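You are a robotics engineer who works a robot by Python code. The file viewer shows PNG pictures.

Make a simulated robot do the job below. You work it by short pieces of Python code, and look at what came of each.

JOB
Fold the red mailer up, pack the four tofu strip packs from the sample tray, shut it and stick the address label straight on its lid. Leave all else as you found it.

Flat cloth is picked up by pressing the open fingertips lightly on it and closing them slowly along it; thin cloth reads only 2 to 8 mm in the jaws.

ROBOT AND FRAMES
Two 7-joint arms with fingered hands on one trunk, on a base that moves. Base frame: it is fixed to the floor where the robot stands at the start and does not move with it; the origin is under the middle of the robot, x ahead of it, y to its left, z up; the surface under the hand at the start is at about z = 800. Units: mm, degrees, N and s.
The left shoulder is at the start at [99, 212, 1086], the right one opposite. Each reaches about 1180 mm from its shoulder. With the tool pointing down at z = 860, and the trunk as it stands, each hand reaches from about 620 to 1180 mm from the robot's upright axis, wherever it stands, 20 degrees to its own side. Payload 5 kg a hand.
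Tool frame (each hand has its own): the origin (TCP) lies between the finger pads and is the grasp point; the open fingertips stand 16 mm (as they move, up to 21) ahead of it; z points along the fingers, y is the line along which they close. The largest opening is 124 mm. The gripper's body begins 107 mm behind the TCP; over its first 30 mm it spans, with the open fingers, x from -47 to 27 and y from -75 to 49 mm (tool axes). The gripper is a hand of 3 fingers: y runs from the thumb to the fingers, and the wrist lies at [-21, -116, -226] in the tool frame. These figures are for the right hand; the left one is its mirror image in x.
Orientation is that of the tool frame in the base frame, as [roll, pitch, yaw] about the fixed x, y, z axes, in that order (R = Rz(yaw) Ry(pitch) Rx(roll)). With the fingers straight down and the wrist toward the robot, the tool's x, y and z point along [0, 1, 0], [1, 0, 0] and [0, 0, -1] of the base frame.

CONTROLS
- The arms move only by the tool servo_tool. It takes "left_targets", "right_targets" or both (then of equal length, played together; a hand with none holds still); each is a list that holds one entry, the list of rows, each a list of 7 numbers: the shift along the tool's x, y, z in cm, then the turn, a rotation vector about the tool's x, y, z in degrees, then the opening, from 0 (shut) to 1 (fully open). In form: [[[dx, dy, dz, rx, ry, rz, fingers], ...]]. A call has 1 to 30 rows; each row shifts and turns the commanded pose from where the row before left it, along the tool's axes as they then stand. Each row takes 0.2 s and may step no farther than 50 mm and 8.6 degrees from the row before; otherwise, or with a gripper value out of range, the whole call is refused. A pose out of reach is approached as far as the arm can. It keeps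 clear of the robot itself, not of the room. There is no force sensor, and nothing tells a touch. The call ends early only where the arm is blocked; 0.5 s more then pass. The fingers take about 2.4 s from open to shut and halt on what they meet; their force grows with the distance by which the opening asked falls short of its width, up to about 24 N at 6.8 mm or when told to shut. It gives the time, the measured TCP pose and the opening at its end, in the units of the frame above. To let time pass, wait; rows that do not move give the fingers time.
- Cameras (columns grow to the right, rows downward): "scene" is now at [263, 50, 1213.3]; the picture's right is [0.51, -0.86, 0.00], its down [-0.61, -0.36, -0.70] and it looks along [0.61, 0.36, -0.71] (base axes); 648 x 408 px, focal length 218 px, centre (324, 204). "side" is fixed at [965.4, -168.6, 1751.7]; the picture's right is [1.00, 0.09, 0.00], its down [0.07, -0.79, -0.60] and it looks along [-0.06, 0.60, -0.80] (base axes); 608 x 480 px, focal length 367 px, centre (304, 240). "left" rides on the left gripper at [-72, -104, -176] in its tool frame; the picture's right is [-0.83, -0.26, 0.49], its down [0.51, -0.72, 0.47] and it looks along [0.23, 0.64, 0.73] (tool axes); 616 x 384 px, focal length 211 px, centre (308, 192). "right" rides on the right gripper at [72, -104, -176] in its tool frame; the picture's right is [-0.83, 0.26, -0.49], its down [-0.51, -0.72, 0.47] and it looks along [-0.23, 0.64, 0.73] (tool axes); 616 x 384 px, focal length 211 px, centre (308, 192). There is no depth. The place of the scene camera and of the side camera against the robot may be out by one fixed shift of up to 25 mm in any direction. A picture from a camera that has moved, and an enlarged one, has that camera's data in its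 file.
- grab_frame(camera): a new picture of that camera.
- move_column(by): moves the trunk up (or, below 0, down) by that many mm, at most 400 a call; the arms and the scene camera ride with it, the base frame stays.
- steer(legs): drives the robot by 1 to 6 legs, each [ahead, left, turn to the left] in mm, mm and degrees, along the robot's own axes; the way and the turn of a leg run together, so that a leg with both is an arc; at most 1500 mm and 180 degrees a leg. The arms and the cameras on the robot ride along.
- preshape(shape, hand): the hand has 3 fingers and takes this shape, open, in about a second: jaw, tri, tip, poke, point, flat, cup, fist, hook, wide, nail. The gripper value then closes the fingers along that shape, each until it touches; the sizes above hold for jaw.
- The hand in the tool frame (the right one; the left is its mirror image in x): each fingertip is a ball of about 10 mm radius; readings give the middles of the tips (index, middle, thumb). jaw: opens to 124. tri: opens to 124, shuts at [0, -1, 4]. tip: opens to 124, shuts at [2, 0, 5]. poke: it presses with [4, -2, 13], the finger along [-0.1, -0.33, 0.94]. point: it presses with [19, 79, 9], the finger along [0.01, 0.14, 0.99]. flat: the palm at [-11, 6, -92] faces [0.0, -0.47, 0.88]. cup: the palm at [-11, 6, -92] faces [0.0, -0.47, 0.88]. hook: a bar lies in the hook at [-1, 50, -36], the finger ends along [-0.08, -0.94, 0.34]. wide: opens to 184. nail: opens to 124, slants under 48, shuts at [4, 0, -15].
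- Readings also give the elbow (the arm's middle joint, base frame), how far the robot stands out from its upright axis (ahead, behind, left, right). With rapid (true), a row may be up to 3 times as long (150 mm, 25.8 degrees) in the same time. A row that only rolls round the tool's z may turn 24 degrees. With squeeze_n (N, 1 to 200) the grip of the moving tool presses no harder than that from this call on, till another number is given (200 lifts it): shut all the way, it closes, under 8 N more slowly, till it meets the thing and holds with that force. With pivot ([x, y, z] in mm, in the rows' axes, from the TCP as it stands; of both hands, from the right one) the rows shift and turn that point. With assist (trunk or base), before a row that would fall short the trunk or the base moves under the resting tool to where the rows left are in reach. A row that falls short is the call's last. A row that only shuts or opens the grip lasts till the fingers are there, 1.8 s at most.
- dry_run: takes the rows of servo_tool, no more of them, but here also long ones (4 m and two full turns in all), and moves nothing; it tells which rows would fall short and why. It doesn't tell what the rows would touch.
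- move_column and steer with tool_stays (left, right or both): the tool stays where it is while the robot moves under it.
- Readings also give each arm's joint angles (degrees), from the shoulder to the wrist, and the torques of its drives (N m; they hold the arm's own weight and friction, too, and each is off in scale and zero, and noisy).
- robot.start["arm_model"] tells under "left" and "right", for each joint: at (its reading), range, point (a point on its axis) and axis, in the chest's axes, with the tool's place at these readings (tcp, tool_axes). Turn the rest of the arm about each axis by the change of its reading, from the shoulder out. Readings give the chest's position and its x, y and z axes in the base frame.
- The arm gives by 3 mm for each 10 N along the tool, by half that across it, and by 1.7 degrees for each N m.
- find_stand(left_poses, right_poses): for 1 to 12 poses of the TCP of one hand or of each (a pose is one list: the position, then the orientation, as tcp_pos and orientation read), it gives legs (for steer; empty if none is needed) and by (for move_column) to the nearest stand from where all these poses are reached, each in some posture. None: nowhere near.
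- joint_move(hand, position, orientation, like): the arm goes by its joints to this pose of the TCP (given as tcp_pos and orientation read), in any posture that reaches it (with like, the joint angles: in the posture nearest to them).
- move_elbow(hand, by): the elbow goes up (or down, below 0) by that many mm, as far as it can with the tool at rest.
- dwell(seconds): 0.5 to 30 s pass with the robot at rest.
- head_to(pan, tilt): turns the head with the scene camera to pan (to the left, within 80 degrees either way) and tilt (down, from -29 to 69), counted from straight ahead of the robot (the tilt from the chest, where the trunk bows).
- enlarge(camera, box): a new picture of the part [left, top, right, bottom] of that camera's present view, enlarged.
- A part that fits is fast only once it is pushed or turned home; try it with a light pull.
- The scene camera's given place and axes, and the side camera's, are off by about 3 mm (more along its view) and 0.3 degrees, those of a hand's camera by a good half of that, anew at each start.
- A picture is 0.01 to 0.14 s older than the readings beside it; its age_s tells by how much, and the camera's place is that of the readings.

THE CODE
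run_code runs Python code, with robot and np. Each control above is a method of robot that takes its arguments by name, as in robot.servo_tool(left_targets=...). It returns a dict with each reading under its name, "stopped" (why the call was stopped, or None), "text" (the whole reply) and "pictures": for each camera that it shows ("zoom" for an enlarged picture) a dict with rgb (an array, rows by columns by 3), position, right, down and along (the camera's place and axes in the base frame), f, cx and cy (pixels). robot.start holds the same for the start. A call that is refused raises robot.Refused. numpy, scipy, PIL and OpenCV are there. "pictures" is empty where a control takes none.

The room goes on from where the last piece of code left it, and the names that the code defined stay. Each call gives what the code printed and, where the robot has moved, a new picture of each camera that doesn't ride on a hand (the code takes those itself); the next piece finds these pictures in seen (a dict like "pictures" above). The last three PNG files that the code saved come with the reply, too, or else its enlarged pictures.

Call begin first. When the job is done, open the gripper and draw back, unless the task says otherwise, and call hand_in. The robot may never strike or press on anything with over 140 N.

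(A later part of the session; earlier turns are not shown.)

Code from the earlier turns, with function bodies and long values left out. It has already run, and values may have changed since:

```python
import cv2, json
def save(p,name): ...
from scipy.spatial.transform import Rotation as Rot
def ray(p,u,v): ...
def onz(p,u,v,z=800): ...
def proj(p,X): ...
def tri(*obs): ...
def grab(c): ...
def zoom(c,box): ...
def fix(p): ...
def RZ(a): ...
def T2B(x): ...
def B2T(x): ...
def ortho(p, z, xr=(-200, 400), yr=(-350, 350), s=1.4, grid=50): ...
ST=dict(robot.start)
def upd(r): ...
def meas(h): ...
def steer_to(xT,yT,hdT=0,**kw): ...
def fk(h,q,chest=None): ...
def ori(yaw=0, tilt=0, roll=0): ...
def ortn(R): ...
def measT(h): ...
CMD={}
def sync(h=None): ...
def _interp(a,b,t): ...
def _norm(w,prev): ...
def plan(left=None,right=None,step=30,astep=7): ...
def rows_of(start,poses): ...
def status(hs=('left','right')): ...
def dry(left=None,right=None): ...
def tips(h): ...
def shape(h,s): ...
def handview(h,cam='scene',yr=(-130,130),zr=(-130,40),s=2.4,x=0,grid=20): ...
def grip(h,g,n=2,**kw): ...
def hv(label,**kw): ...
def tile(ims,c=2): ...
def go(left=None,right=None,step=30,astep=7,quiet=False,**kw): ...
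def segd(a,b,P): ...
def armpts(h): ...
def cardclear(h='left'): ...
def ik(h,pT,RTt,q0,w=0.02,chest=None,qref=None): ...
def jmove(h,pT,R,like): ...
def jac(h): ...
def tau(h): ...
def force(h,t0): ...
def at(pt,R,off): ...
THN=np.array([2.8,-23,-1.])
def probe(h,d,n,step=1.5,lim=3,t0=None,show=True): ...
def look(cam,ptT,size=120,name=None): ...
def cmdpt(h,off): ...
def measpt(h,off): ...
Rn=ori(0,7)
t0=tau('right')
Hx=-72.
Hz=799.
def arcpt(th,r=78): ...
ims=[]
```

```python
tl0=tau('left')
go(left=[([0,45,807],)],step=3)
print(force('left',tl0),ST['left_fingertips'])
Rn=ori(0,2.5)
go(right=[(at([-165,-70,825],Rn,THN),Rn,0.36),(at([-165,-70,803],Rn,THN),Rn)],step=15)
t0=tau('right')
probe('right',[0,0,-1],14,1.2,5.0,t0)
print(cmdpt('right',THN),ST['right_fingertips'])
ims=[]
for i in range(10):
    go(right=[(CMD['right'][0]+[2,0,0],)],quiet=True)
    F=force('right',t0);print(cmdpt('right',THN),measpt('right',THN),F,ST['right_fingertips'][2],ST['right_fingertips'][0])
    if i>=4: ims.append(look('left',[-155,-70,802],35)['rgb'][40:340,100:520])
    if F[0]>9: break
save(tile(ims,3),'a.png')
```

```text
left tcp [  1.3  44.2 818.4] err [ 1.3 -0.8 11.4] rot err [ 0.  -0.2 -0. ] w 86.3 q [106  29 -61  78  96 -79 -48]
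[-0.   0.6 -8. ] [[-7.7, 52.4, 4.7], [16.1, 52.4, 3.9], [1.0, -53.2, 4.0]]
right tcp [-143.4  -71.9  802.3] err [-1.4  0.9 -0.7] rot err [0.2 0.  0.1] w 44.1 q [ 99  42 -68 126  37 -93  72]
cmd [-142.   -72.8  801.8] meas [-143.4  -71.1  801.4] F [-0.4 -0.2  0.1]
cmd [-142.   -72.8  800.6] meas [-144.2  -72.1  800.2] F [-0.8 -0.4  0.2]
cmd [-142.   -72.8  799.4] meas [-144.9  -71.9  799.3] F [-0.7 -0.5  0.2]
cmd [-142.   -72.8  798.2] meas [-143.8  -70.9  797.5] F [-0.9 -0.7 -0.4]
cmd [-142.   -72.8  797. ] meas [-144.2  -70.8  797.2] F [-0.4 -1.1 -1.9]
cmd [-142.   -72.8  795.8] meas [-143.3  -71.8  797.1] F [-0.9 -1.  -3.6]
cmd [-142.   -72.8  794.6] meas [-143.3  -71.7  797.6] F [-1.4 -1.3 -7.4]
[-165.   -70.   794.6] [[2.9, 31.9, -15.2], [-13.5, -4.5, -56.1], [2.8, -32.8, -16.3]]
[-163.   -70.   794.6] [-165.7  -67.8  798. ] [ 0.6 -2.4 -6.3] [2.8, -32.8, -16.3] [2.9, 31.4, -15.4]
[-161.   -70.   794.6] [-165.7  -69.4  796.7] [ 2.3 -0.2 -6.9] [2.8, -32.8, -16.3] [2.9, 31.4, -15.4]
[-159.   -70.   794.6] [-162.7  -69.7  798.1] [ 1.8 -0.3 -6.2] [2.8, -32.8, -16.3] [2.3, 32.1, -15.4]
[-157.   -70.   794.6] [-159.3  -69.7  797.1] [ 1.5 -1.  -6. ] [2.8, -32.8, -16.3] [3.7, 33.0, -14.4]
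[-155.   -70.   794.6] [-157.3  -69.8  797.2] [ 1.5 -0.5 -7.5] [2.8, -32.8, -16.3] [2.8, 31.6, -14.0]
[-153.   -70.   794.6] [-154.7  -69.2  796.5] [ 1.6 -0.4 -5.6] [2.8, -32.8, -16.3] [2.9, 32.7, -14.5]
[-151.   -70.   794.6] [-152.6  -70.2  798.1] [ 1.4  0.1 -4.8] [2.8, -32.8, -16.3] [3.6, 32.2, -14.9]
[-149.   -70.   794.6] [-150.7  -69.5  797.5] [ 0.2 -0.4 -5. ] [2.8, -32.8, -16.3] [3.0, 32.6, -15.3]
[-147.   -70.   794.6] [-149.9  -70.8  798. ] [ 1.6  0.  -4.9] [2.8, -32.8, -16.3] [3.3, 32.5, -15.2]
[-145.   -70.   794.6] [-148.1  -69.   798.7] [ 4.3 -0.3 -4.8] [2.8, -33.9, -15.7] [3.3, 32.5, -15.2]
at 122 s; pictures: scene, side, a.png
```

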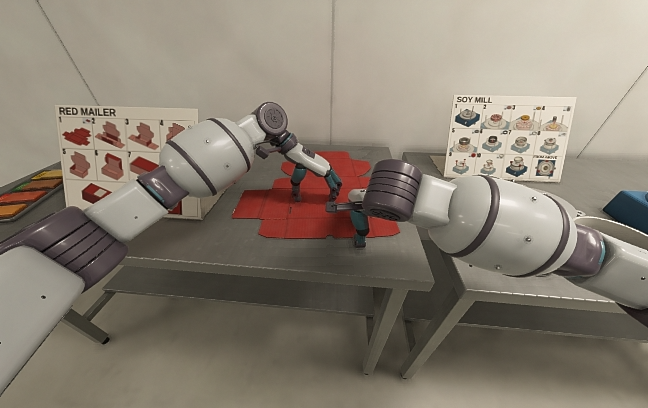

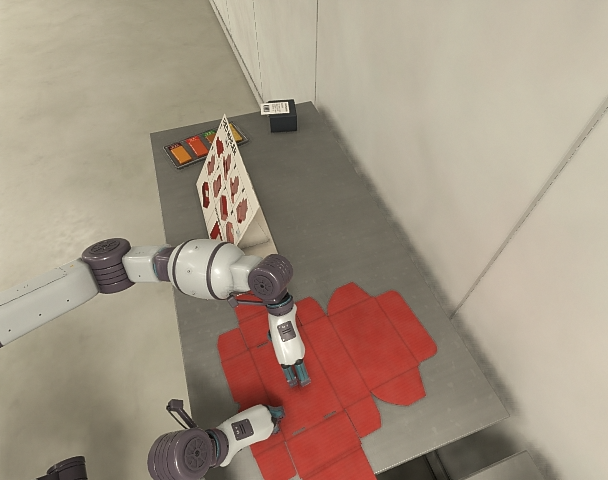

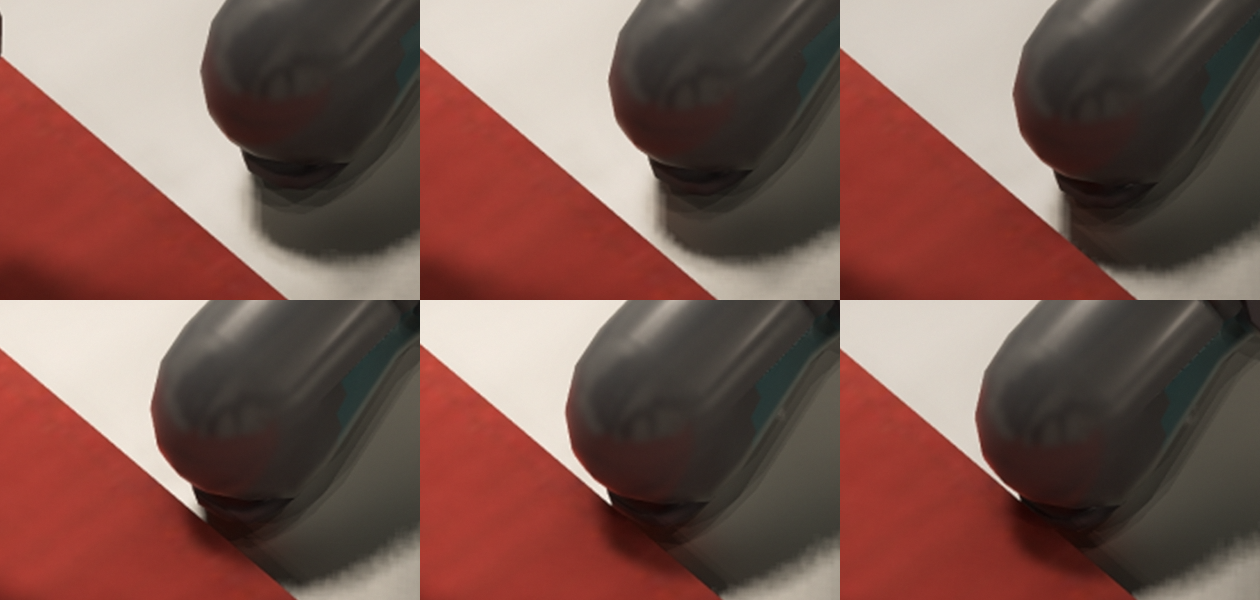

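```python
ims=[]
for d in ([2,0,0],[0,0,3],[0.3,0,3],[0.3,0,3],[0.5,0,4],[1,0,5]):
    go(right=[(CMD['right'][0]+d,)],quiet=True)
    F=force('right',t0);print(cmdpt('right',THN),measpt('right',THN),F,ST['right_fingertips'][2],ST['right_fingertips'][0])
    ims.append(look('left',[-150,-70,805],35)['rgb'][40:340,100:520])
save(tile(ims,3),'a.png')
```

```text
[-143.   -70.   794.6] [-147.8  -68.9  798.4] [ 7.8 -0.1 -5.9] [2.8, -33.9, -15.7] [2.7, 32.0, -14.9]
[-143.   -70.   797.6] [-146.7  -69.4  797.3] [ 6.   0.5 -1. ] [2.8, -33.9, -15.7] [3.0, 34.7, -13.4]
[-142.7  -70.   800.6] [-146.3  -70.2  799.9] [5.4 0.4 1.1] [2.8, -33.9, -15.7] [2.6, 34.1, -12.8]
[-142.4  -70.   803.6] [-146.8  -69.6  802.1] [4.1 0.2 1.7] [2.8, -33.9, -15.7] [2.9, 32.5, -14.8]
[-141.9  -70.   807.6] [-145.1  -68.   806.6] [5.8 0.5 1.7] [2.8, -33.9, -15.7] [2.8, 31.8, -14.2]
[-140.9  -70.   812.6] [-144.4  -70.4  810.9] [5.4 1.1 2.6] [3.0, -32.7, -15.6] [2.8, 31.8, -14.2]
at 126 s; pictures: scene, side, a.png
```

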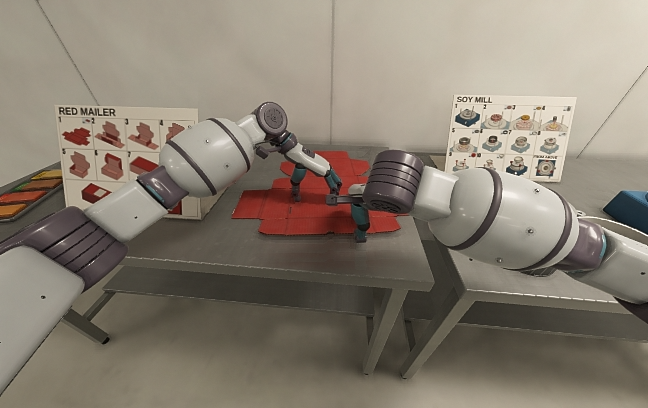

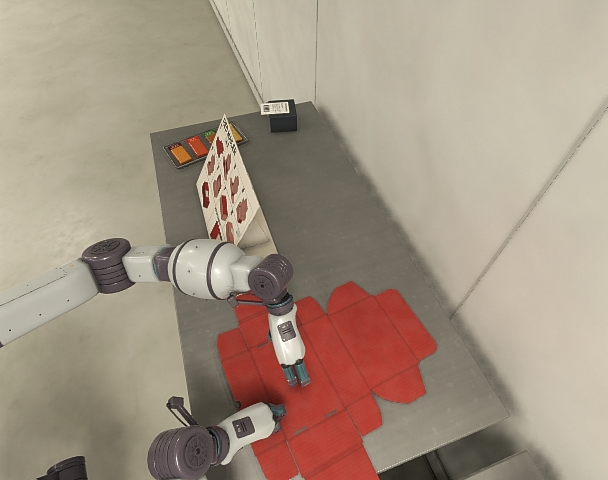

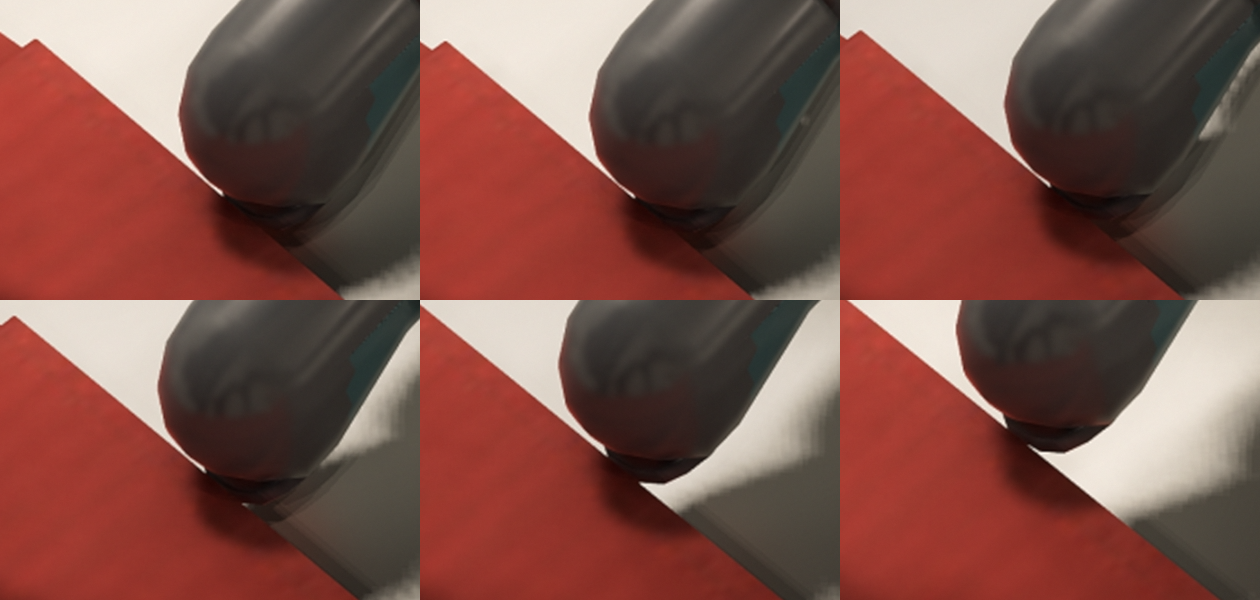

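```python
Hx=-64.5;Hz=799.
def arcpt(th,r=78): return np.array([Hx-r*np.cos(np.radians(th)),-70,Hz+r*np.sin(np.radians(th))])
ims=[]
for th,r in ((16,78),(24,78),(32,78),(40,77.5),(50,77),(60,76)):
    go(right=[(at(arcpt(th,r),Rn,THN),Rn)],step=5,quiet=True)
    F=force('right',t0);print(th,measpt('right',THN),F,ST['right_fingertips'][2])
    ims.append(look('left',arcpt(th),60)['rgb'][:,100:520])
save(tile(ims,3),'a.png')
```

```text
16 [-141.7  -70.   820.3] [ 0.1 -0.2  0.4] [3.6, -33.6, -16.6]
24 [-138.5  -69.6  830.3] [0.4 0.1 0.4] [3.6, -33.6, -16.6]
32 [-133.1  -69.1  841.1] [-0.3 -0.   1.3] [3.6, -33.6, -16.6]
40 [-125.5  -70.1  846.1] [0.8 0.4 1.7] [3.6, -33.6, -16.6]
50 [-115.4  -67.4  857.8] [0.9 0.1 1.7] [3.6, -33.6, -16.6]
60 [-104.   -69.2  864.8] [0.7 0.5 2.4] [3.6, -33.6, -16.6]
at 131 s; pictures: scene, side, a.png
```

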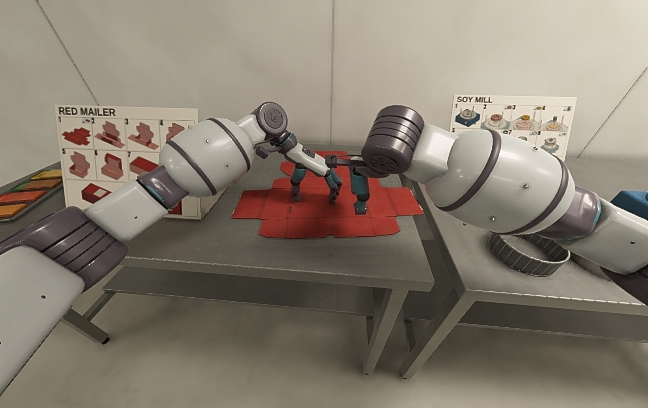

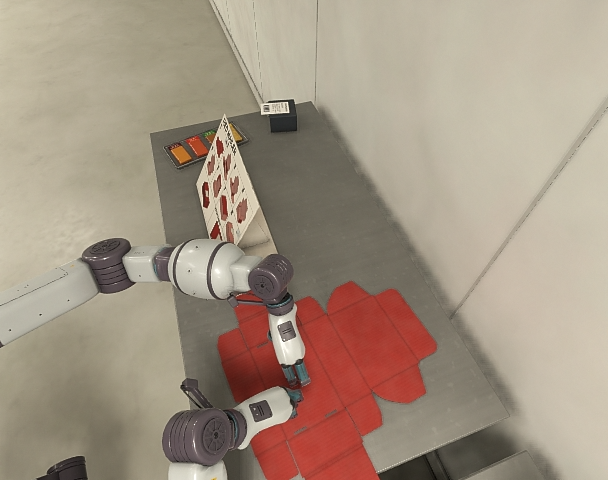

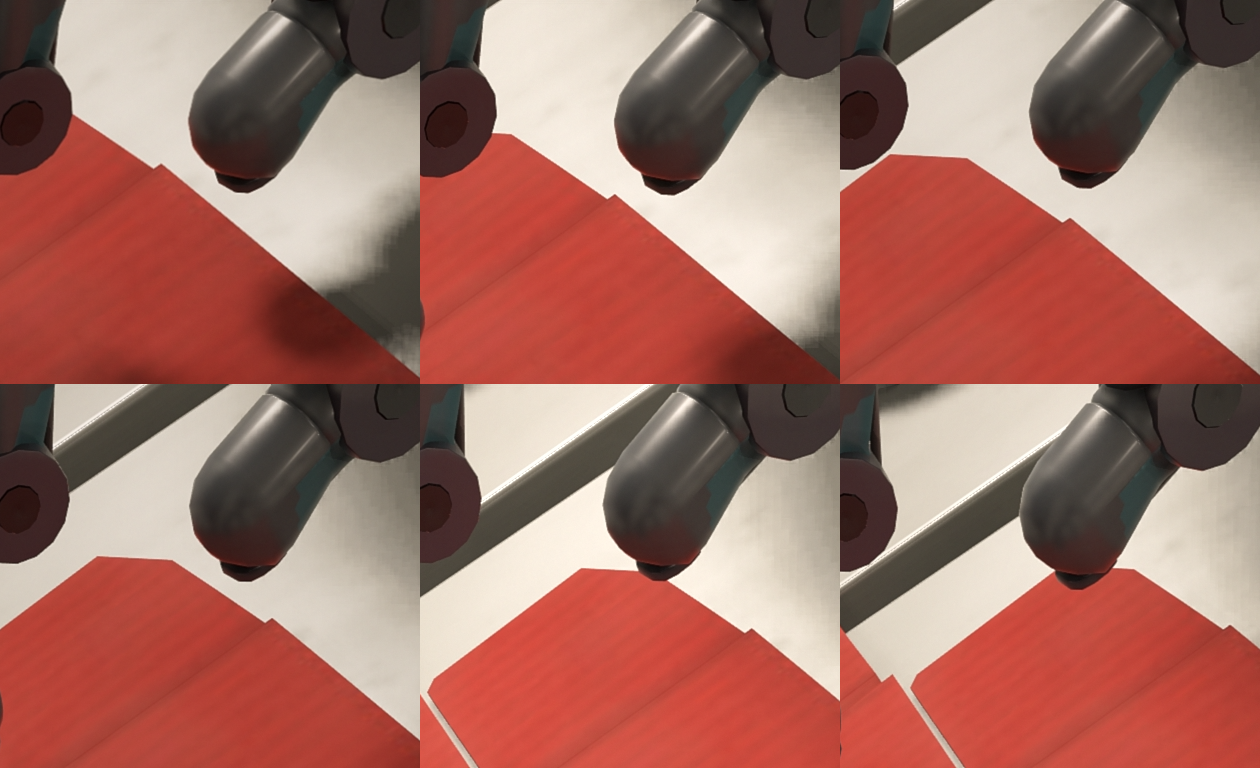

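```python
go(right=[([-200,-230,930],ori(30,0))])
FT=np.array([-16,126,-15.])  # right middle tip in flat
qr=np.array(ST['right_joint angles'])
for dx in (0,60):
  for yaw in (0,20,40,60):
    for tilt in (0,15):
        R=ori(yaw,tilt);q,e=ik('right',at([-280+dx,-60,785],R,FT),R,qr);print(dx,yaw,tilt,q,round(e,1),B2T(fk('right',q)[2][3]))
S=fix(grab('scene'))
for nm,uv,z in [('tab2 corner',(467,293),800),('tab2 far',(404,154),800),('tab corner',(433,283),800),('tab far',(391,149),800),('tab near left',(100,256),800),('soy card bl',(443,176),800)]:
    print(nm,B2T(onz(S,*uv,z)))
```

```text
right tcp [-203.  -228.7  929.9] err [-3.   1.3 -0.1] rot err [-0.1 -0.4 -0.1] w 44.4 q [103  69 -53 130  75 -74  28]
0 0 0 [ 107.7   31.6  -88.2  144.    50.9 -115.   104.9] 50.7 [-330.  -430.   954.7]
0 0 15 [ 130.2    9.5 -126.1  144.    42.9 -115.   143.2] 58.3 [-258.4 -260.3 1100.9]
0 20 0 [ 85.6  48.4 -60.8 144.   54.7 -96.3  60.2] 62.8 [-464.1 -547.4  879.9]
0 20 15 [ 78.7  64.4 -68.7 144.   37.1 -57.3  56.1] 83.5 [-564.4 -627.1  922.1]
0 40 0 [ 86.7  67.8 -63.5 144.   64.3 -64.3  31.9] 39.4 [-562.  -641.3  966.7]
0 40 15 [ 77.3  78.2 -71.5 144.   39.8 -30.5  36.4] 41.5 [-639.6 -671.8  996.9]
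0 60 0 [ 87.   74.9 -64.2 143.7  69.6 -53.8   8.2] 0.0 [-603.5 -663.7 1001.4]
0 60 15 [ 80.   81.1 -70.  142.   62.2 -27.8   4.1] 0.0 [-651.4 -677.9 1019.1]
60 0 0 [  89.6   36.1  -70.2  144.    34.2 -115.    85. ] 20.3 [-400.4 -464.3  856.1]
60 0 15 [  94.1   34.9  -90.7  144.     9.7 -115.    92.6] 31.4 [-384.7 -454.2  868.9]
60 20 0 [ 87.2  51.7 -63.3 144.   46.1 -89.4  60.1] 28.3 [-474.2 -565.7  898.3]
60 20 15 [ 75.7  58.3 -64.3 144.   26.  -68.8  59.2] 45.9 [-544.4 -600.2  882.8]
60 40 0 [ 86.6  65.8 -63.2 144.   53.1 -65.9  36.6] 4.9 [-550.4 -633.5  957. ]
60 40 15 [ 73.1  71.9 -62.6 144.   32.1 -43.6  41.6] 8.6 [-613.9 -655.4  955. ]
60 60 0 [ 88.6  69.8 -62.7 135.8  73.6 -55.9   3.2] 0.0 [-569.9 -648.4  982.2]
60 60 15 [ 81.3  75.7 -66.5 134.7  71.2 -31.1  -3.4] 0.0 [-617.9 -665.8  992.2]
tab2 corner [-303.4 -278.5  800. ]
tab2 far [ 354.7 -339.   800. ]
tab corner [-280.7 -217.8  800. ]
tab far [ 408.  -294.3  800. ]
tab near left [-209.7  550.   800. ]
soy card bl [ 164.7 -430.1  800. ]
at 133 s; pictures: scene, side
```

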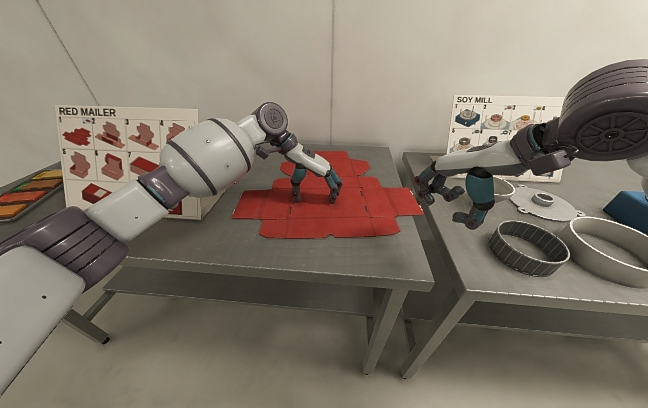

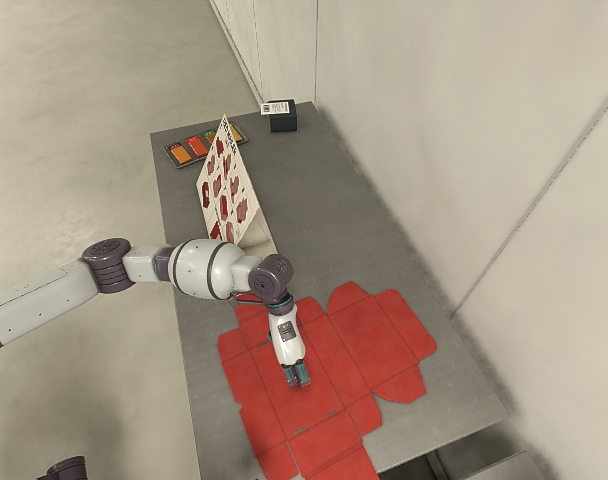

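```python
go(left=[([0,45,812],)],step=3,quiet=True)
go(left=[([-40,45,812],ori(-92))],step=8);print(force('left',tl0))
def topview(z=801,xr=(-320,260),yr=(-330,330),s=1.4,name='a.png',cam='side'):
    P=fix(grab(cam));cs=T2B(np.array([[a,b,z] for a in xr for b in yr]));uv=proj(P,cs);H,W=P['rgb'].shape[:2]
    b=[max(0,uv[:,0].min()),max(0,uv[:,1].min()),min(W,uv[:,0].max()),min(H,uv[:,1].max())]
    Z=fix(zoom(cam,b)) if (b[2]-b[0])<W*0.85 else P
    im=ortho(Z,z,xr,yr,s)
    if name: save(im,name)
    return im
topview(xr=(-220,360));
```

```text
left tcp [-37.9  43.  817.8] err [ 2.1 -2.   5.8] rot err [-0.2 -0.2 -0. ] w 83.7 q [104  32 -61  85  96 -78 -46]
[-3.4  0.2  0.6]
at 135 s; pictures: scene, side, a.png
```

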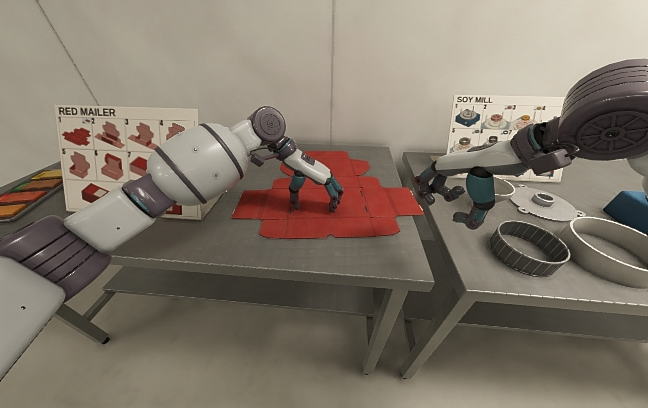

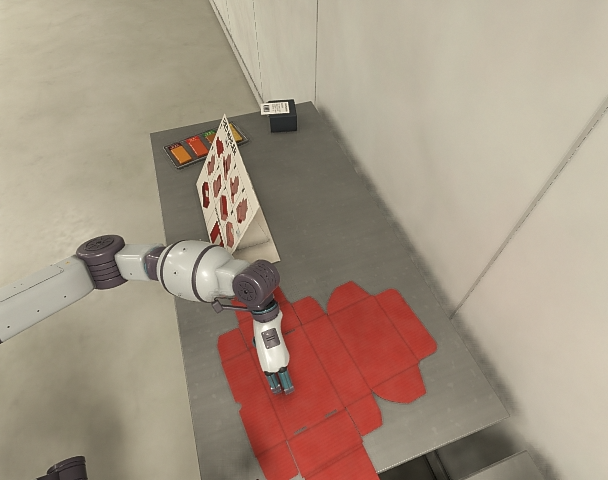

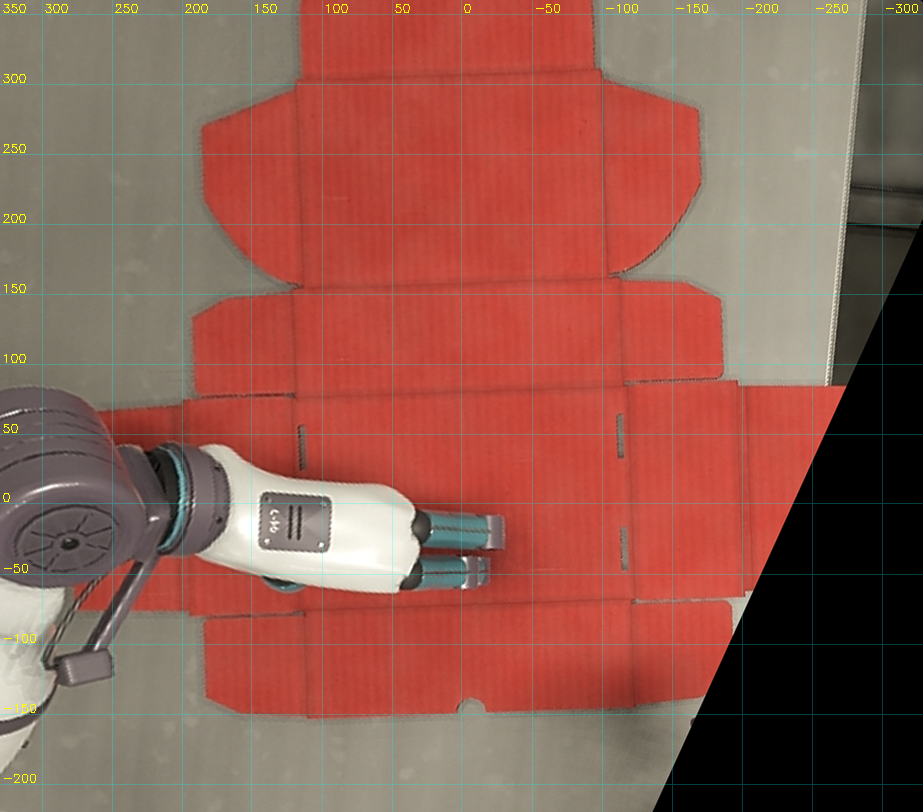

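```python
go(left=[([-40,45,835],ori(-90))],step=10,quiet=True)
go(left=[([5,20,835],ori(-88),1.0)],quiet=True);grip('left',1.0,4)
print(ST['left_fingertips'])
go(left=[([5,20,822],)],step=8,quiet=True)
tl0=tau('left')
probe('left',[0,0,-1],10,2,8,tl0)
look('scene',[5,20,815],120,'b.png')
z=CMD['left'][0][2]
go(left=[([-30,20,z],ori(-90))],step=6);print(force('left',tl0),ST['left_fingertips'])
topview(xr=(-220,360));
```

```text
[[-8.9, 69.2, 3.7], [14.8, 71.1, 5.4], [0.4, -72.8, 1.8]]
cmd [  5.  20. 820.] meas [  5.8  18.9 819.3] F [-0.3 -0.7 -0.8]
cmd [  5.  20. 818.] meas [  5.6  19.2 818.8] F [ 0.3 -0.4 -1.4]
cmd [  5.  20. 816.] meas [  5.3  19.5 817.9] F [-0.2 -0.6 -4.1]
cmd [  5.  20. 814.] meas [  4.8  19.7 817.7] F [-1.2 -0.8 -6.7]
cmd [  5.  20. 812.] meas [  4.5  19.  817.8] F [-1.7 -0.9 -9.9]
left tcp [-28.1  18.6 816.7] err [ 1.9 -1.4  4.7] rot err [-0.9 -0.3  0.7] w 118.0 q [104  30 -62  84  94 -76 -43]
[-3.2  1.3 -9.2] [[-8.9, 69.2, 3.7], [15.5, 72.7, 4.1], [0.5, -73.1, 2.2]]
at 144 s; pictures: scene, side, b.png, a.png
```

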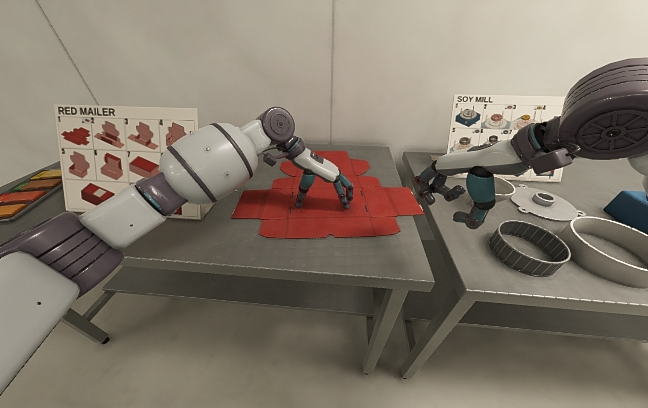

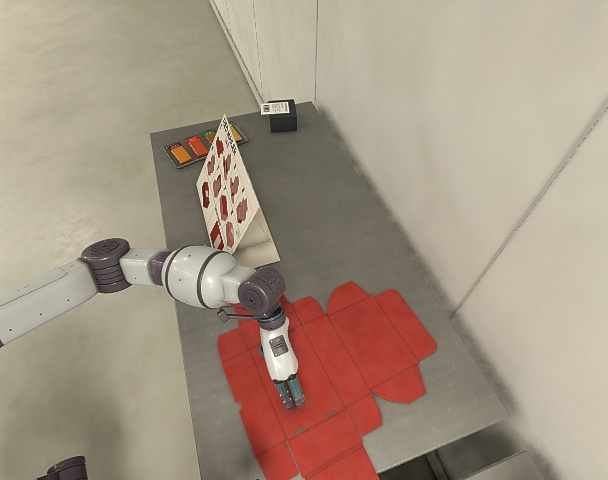

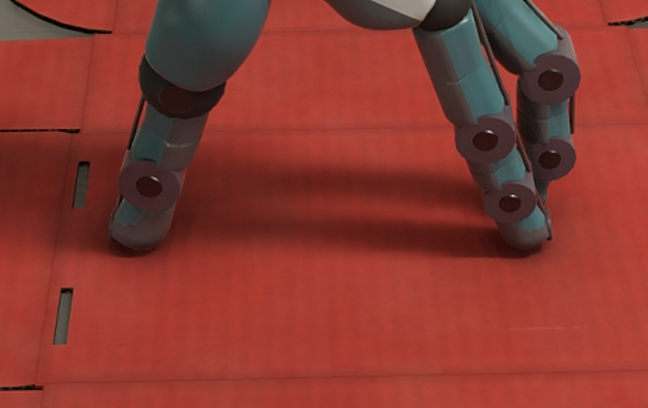

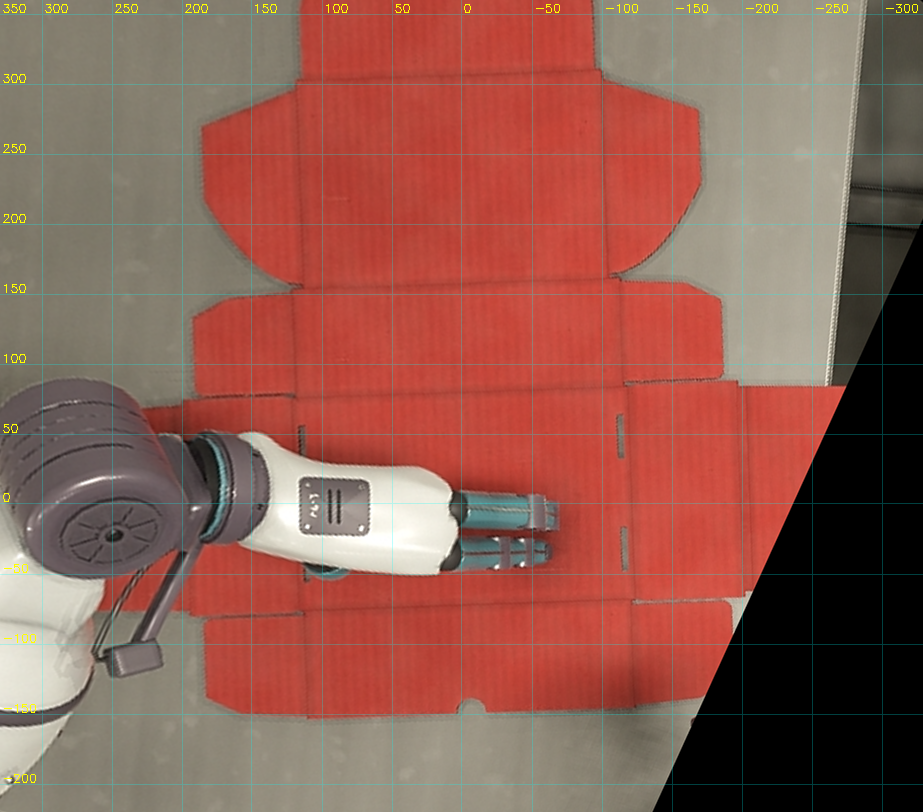

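```python
go(left=[([-30,20,840],ori(-88))],step=10,quiet=True)
shape('left','wide');grip('left',1.0,6);print(ST['left_fingertips'],ST['left_gripper_width'])
go(left=[([5,10,830],ori(-88))],quiet=True)
print(tips('left'))
look('scene',[5,10,840],150,'b.png');
```

```text
[[-8.4, 100.9, -18.8], [15.0, 102.6, -18.4], [0.2, -103.2, -19.9]] 183.6
[[ -0.6 -93.  848.9]
 [ 22.7 -93.6 848.3]
 [  1.  111.6 850.5]]
at 148 s; pictures: scene, side, b.png
```

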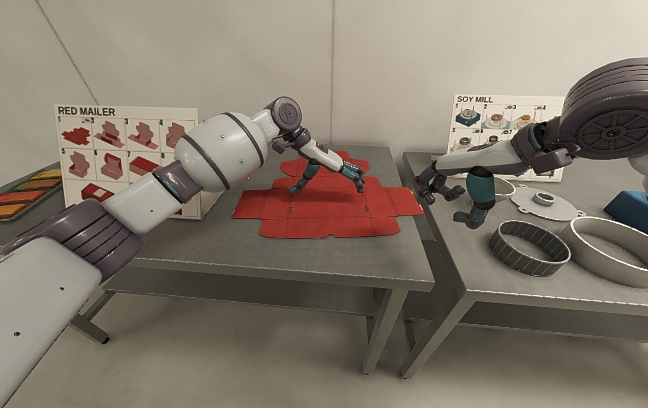

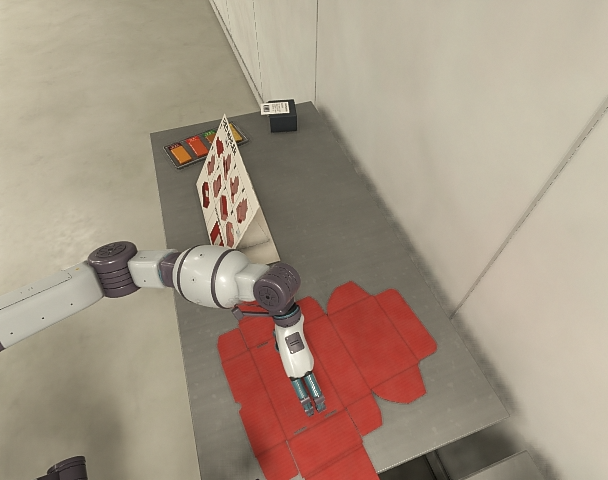

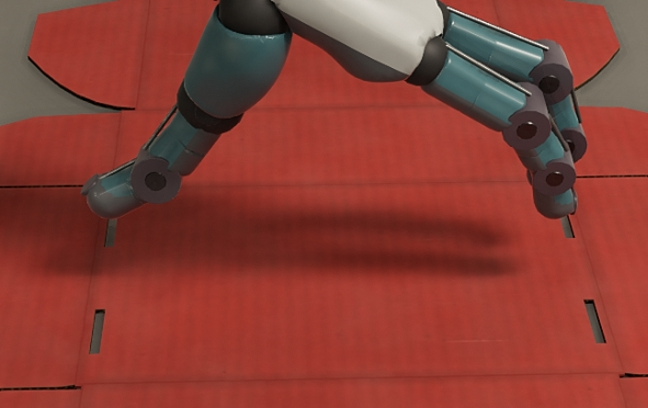

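```python
go(left=[([15,0,800],ori(-88))],step=10,quiet=True)
tl0=tau('left')
probe('left',[0,0,-1],12,2,7,tl0)
z=CMD['left'][0][2]
go(left=[([-20,0,z],ori(-90))],step=6);print(force('left',tl0),ST['left_fingertips'])
topview(xr=(-220,360),s=1.0);
```

```text
cmd [ 15.   0. 798.] meas [ 14.7  -0.3 797.9] F [ 0.1 -0.1 -0.9]
cmd [ 15.   0. 796.] meas [ 15.8   1.  797.1] F [-0.5  0.2 -0.3]
cmd [ 15.   0. 794.] meas [ 15.   -0.5 793.3] F [-0.7  0.1 -1. ]
cmd [ 15.   0. 792.] meas [ 15.5   0.2 795.4] F [-0.6 -0.3 -4.2]
cmd [ 15.   0. 790.] meas [ 15.6   0.2 794.9] F [-0.5 -0.1 -5.4]
cmd [ 15.   0. 788.] meas [ 14.7   0.1 794.2] F [-0.2 -1.  -9.1]
left tcp [-19.1  -0.4 793.5] err [ 0.9 -0.4  5.5] rot err [-0.7 -0.6  0.1] w 183.9 q [104  28 -63  81  94 -74 -44]
[ -2.1   0.4 -10. ] [[-8.2, 101.2, -19.1], [14.2, 100.7, -18.2], [-0.3, -104.1, -20.4]]
at 154 s; pictures: scene, side, a.png
```

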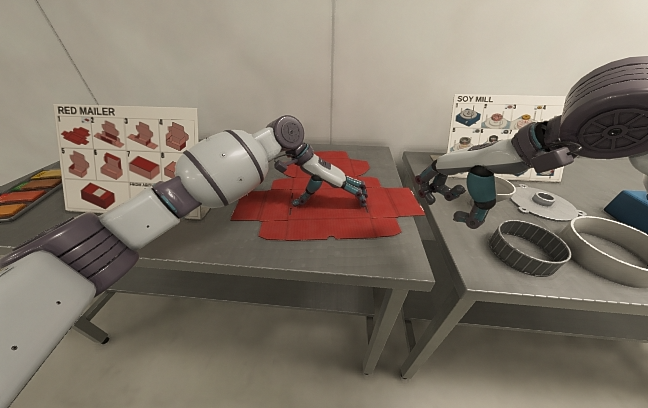

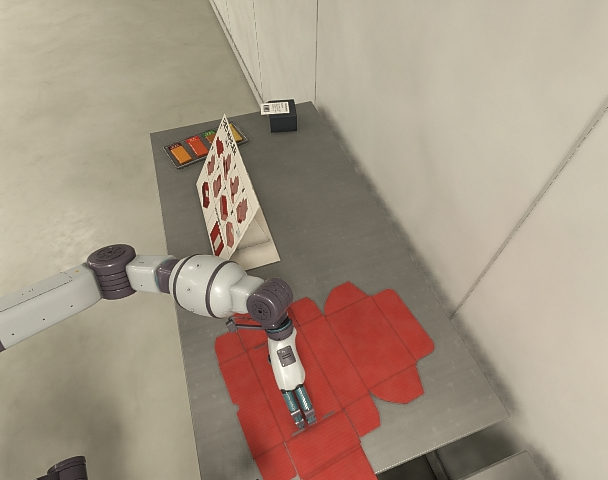

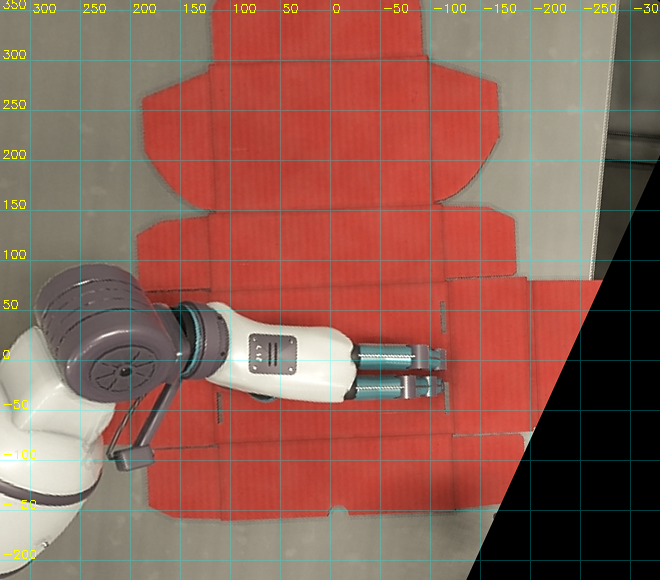

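```python
go(left=[([-20,0,830],)],right=[([-260,-330,1000],ori(45))],quiet=True)
LTH=np.array([0.2,-103.2,-19.9])
Rw=ori(-90,4)
go(left=[(at([-20,0,822],Rw,LTH),Rw)],step=15,quiet=True)
tl0=tau('left')
probe('left',[0,0,-1],12,2,5,tl0)
print(tips('left'))
p=CMD['left'][0].copy()
go(left=[(p+[-35,0,0],)],step=6);print(force('left',tl0),ST['left_fingertips'])
topview(xr=(-220,360),s=1.0);
```

```text
cmd [ -20.2 -104.3  807.3] meas [ -18.3 -104.3  807.6] F [ 0.5  0.3 -0.1]
cmd [ -20.2 -104.3  805.3] meas [ -19.8 -103.8  805.8] F [0.4 0.1 0.3]
cmd [ -20.2 -104.3  803.3] meas [ -20.1 -104.3  805.1] F [ 0.   0.  -0.1]
cmd [ -20.2 -104.3  801.3] meas [ -20.3 -103.3  801.9] F [-0.4  0.1  0.1]
cmd [ -20.2 -104.3  799.3] meas [ -19.7 -104.5  799.6] F [-0.   0.6 -0. ]
cmd [ -20.2 -104.3  797.3] meas [ -19.8 -103.6  799.6] F [ 0.4  0.8 -1.2]
cmd [ -20.2 -104.3  795.3] meas [ -21.  -105.2  797.3] F [ 0.3  1.1 -2.9]
cmd [ -20.2 -104.3  793.3] meas [ -19.4 -105.2  797.1] F [-0.1  0.6 -5. ]
[[ -27.6 -205.1  821.8]
 [  -5.2 -204.7  820.9]
 [ -19.2    0.   811.6]]
left tcp [ -54.7 -105.   796.4] err [ 0.5 -0.7  3.1] rot err [ 1.3 -0.1 -0.4] w 184.0 q [104  21 -64  84  90 -71 -37]
[-1.6 -1.1 -6.2] [[-8.2, 101.2, -19.1], [14.2, 100.7, -18.2], [0.2, -104.2, -20.3]]
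at 164 s; pictures: scene, side, a.png
```

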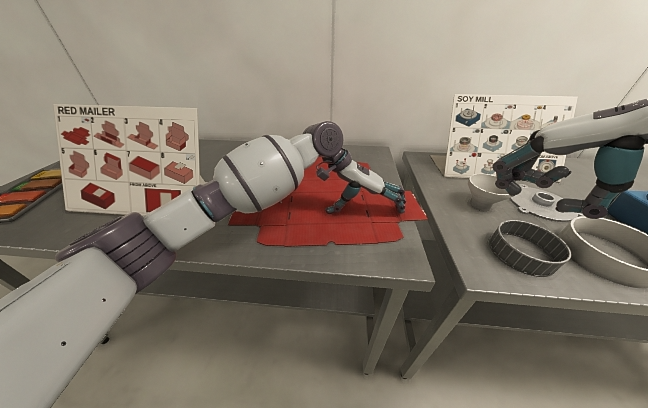

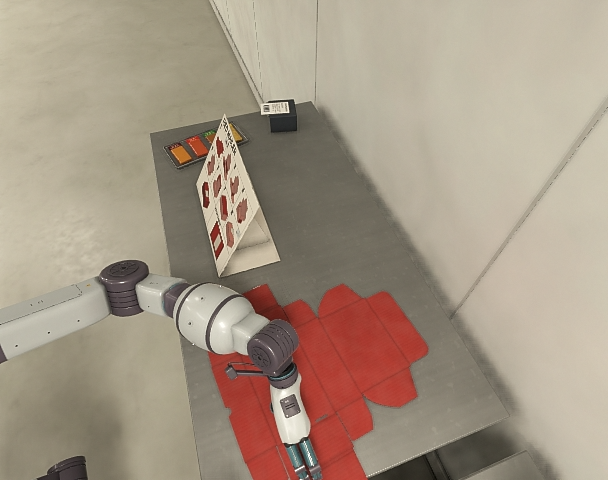

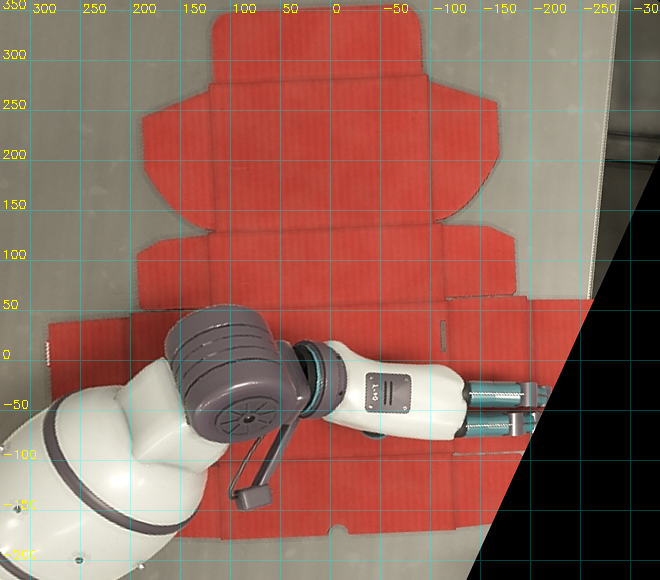

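```python
def drag(x0,y0,dx,dy=0,step=20,z=805.5):
    p=cmdpt('left',LTH)
    go(left=[(at([p[0],p[1],824],Rw,LTH),Rw),(at([x0,y0,824],Rw,LTH),Rw)],step=25,quiet=True)
    t=tau('left')
    go(left=[(at([x0,y0,z],Rw,LTH),Rw)],step=8,quiet=True);print(force('left',t))
    go(left=[(at([x0+dx,y0+dy,z],Rw,LTH),Rw)],step=step,quiet=True);print(force('left',t),tips('left')[2])
drag(0,0,-60)
topview(xr=(-300,300),s=1.0);
```

```text
[ 0.2  0.2 -6.1]
[-1.6 -2.2 -8. ] [-57.2  -0.7 811.8]
at 167 s; pictures: scene, side, a.png
```

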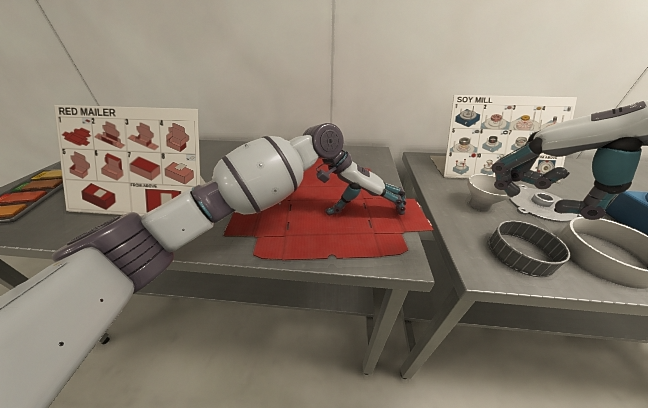

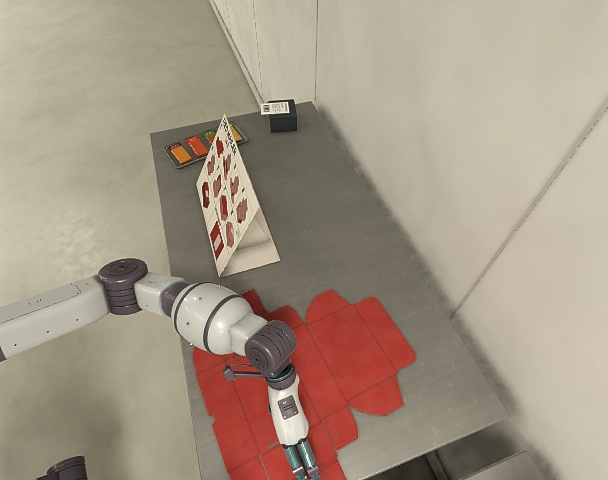

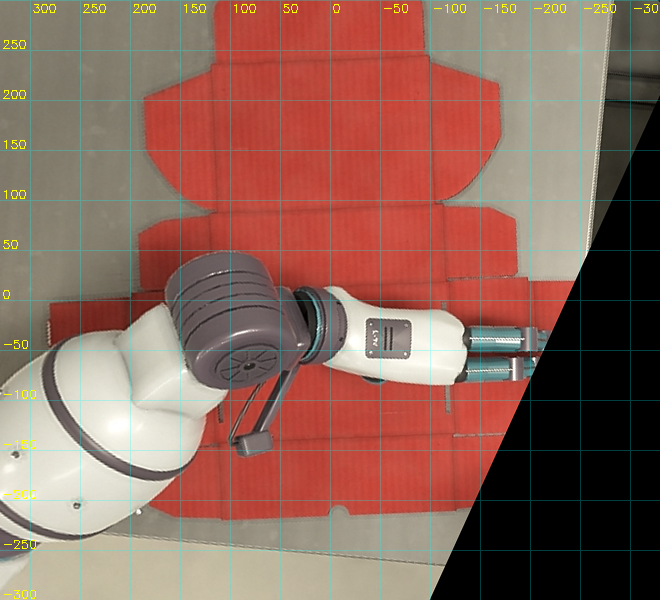

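```python
drag(-40,-25,-85,20)
topview(xr=(-330,250),s=1.2);
```

```text
[ 0.8 -1.2 -6.9]
[-0.9 -1.6 -8.5] [-125.4   -7.6  812.3]
at 171 s; pictures: scene, side, a.png
```

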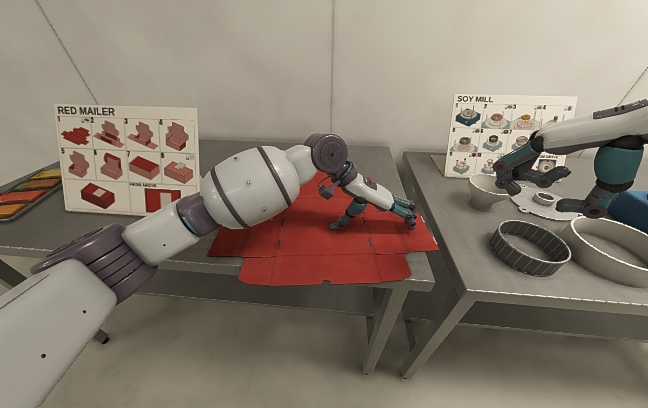

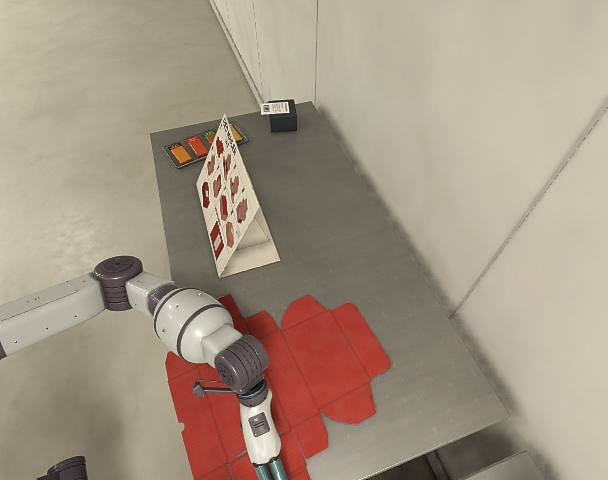

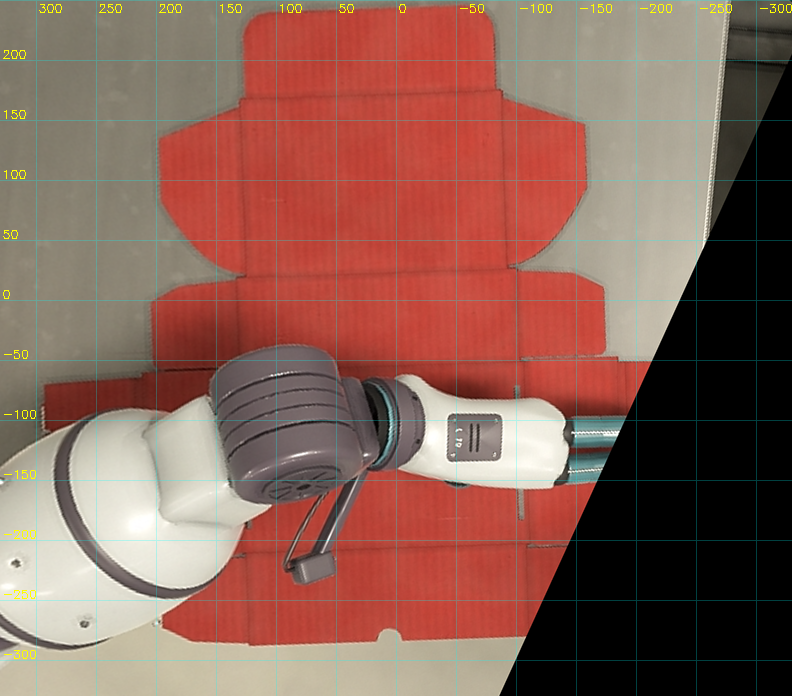

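```python
go(left=[(CMD['left'][0]+[0,0,30],),([-130,100,950],ori(-75))],quiet=True)
steer_to(-885,10,0);sync()
def chestT(): return B2T(ST['chest position']),np.degrees(np.arctan2(-ST['chest axes'][0][2],ST['chest axes'][2][2]))
print(chestT())
r=upd(robot.move_column(by=100));print(r['stopped'],chestT(),ST['trunk travel left (down, up)'],ST['stands out']);sync();status()
```

```text
stand [-887.2    3.3    0. ] 0.3000000000000007 None
(array([-801.7,    7.1, 1100. ]), np.float64(36.185763819977026))
None (array([-818.3,    7.3, 1193.2]), np.float64(31.205484564819667)) [-376.0, 188.0] [761.0, 278.0, 577.0, 763.0]
left tcp [-179.8  103.7 1048. ] err [0. 0. 0.] rot err [0. 0. 0.] w 183.7 q [ 94  37 -40 104  87 -91 -18]
right tcp [-311.4 -326.  1097.4] err [0. 0. 0.] rot err [0. 0. 0.] w 44.4 q [ 77  76 -20 124  98 -81  -1]
at 177 s; pictures: scene, side
```

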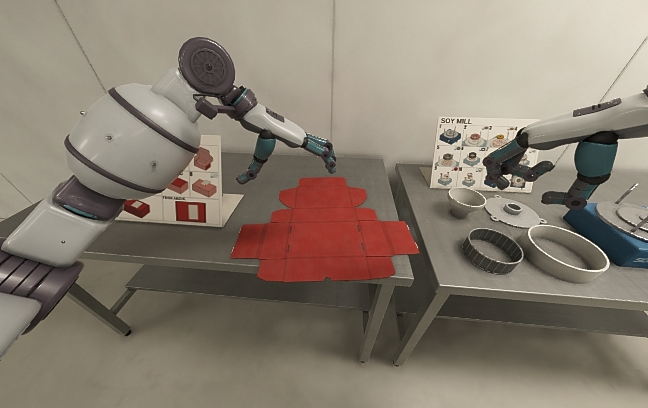

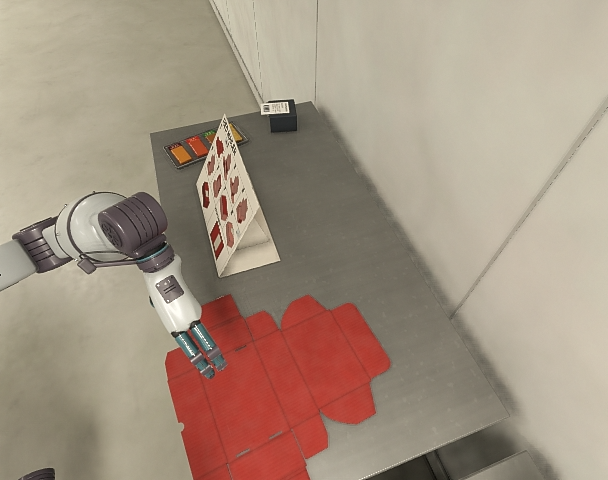

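```python
def H_(R=np.eye(3),t=(0,0,0)):
    M=np.eye(4);M[:3,:3]=R;M[:3,3]=t;return M
def RY(a): return Rot.from_euler('y',a,degrees=True).as_matrix()
def RX(a): return Rot.from_euler('x',a,degrees=True).as_matrix()
# each panel frame: x outward from its hinge, y along hinge, z = inner face normal
def child(P,org,yaw,ang): return P@H_(RZ(yaw),(org[0],org[1],0))@H_(RY(-ang))
BOX=dict(x=-130.,y=12.,yaw=2.,z=801.,F=0,K=0,FL=0,FR=0,KL=0,KR=0,L=0,R=0,L2=0,R2=0,L3=0,R3=0,lid=0,DL=0,DR=0,tuck=0,pitch=0,roll=0)
def rect(l,w,w2=None):
    w2=w2 or w;return [(0,-w),(l,-w2),(l,w2),(0,w)]
def panels(b=None):
    b=b or BOX;P={}
    B=H_(RZ(b['yaw'])@RY(b['pitch'])@RX(b['roll']),(b['x'],b['y'],b['z']));P['base']=(B,[(-76,-119.5),(76,-119.5),(76,119.5),(-76,119.5)])
    F=child(B,(-76,0),180,b['F']);P['F']=(F,rect(78,117))
    K=child(B,(76,0),0,b['K']);P['K']=(K,rect(78,117))
    ear=[(0,2.5),(73,2.5),(73,59),(47,73),(0,75)]
    for nm,W,s in(('FL',F,-1),('FR',F,1),('KL',K,1),('KR',K,-1)):
        P[nm]=(child(W,(0,117*s),90*s,b[nm]),[(a,-s*c) for a,c in ear])
    for nm,s in(('L',1),('R',-1)):
        S=child(B,(0,119.5*s),90*s,b[nm]);P[nm]=(S,rect(79,77.5))
        S2=child(S,(79,0),0,b[nm+'2']);P[nm+'2']=(S2,rect(6.5,74))
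        S3=child(S2,(6.5,0),0,b[nm+'3']);P[nm+'3']=(S3,rect(75.5,73.5,71))
    Ld=child(K,(78,0),0,b['lid']);P['lid']=(Ld,rect(149,109.5))
    fl=[(0,1),(14,4),(35,17),(55,42),(69,67),(69,117),(0,141)]
    for nm,s in(('DL',1),('DR',-1)): P[nm]=(child(Ld,(0,109.5*s),90*s,b[nm]),[(a,-s*c) for a,c in fl])
    P['tuck']=(child(Ld,(149,0),0,b['tuck']),[(0,-105),(53,-105),(67,-99),(73,-85),(73,85),(67,99),(53,105),(0,105)])
    return P
def ppt(nm,a,c=0,n=0,b=None):
    M=panels(b)[nm][0];return (M@np.array([a,c,n,1.]))[:3]
def polys(b=None):
    return {k:(np.c_[np.array(pl,float),np.zeros(len(pl)),np.ones(len(pl))]@M.T)[:,:3] for k,(M,pl) in panels(b).items()}
def overlay(P,b=None,only=None,sc=1):
    im=P['rgb'].copy()
    if sc!=1: im=cv2.resize(im,None,fx=sc,fy=sc,interpolation=cv2.INTER_CUBIC)
    for k,X in polys(b).items():
        if only and k not in only: continue
        Xb=T2B(X)
        if ((Xb-np.array(P['position']))@np.array(P['along'])).min()<10: continue
        uv=proj(P,Xb)*sc-0.5
        cv2.polylines(im,[np.round(uv*16).astype(np.int32)],True,(0,255,255),1,cv2.LINE_AA,4)
    return im
def boxc(dz=30): return [BOX['x'],BOX['y'],800+dz]
Zs=look('scene',[-60,10,800],340);Zd=look('side',[-30,10,800],330);Zl=look('left',[-130,10,800],260);Zr=look('right',[-130,10,800],330)
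save(tile([overlay(z) for z in (Zs,Zd,Zl,Zr)]),'a.png')
```

```text
at 177 s; pictures: a.png
```

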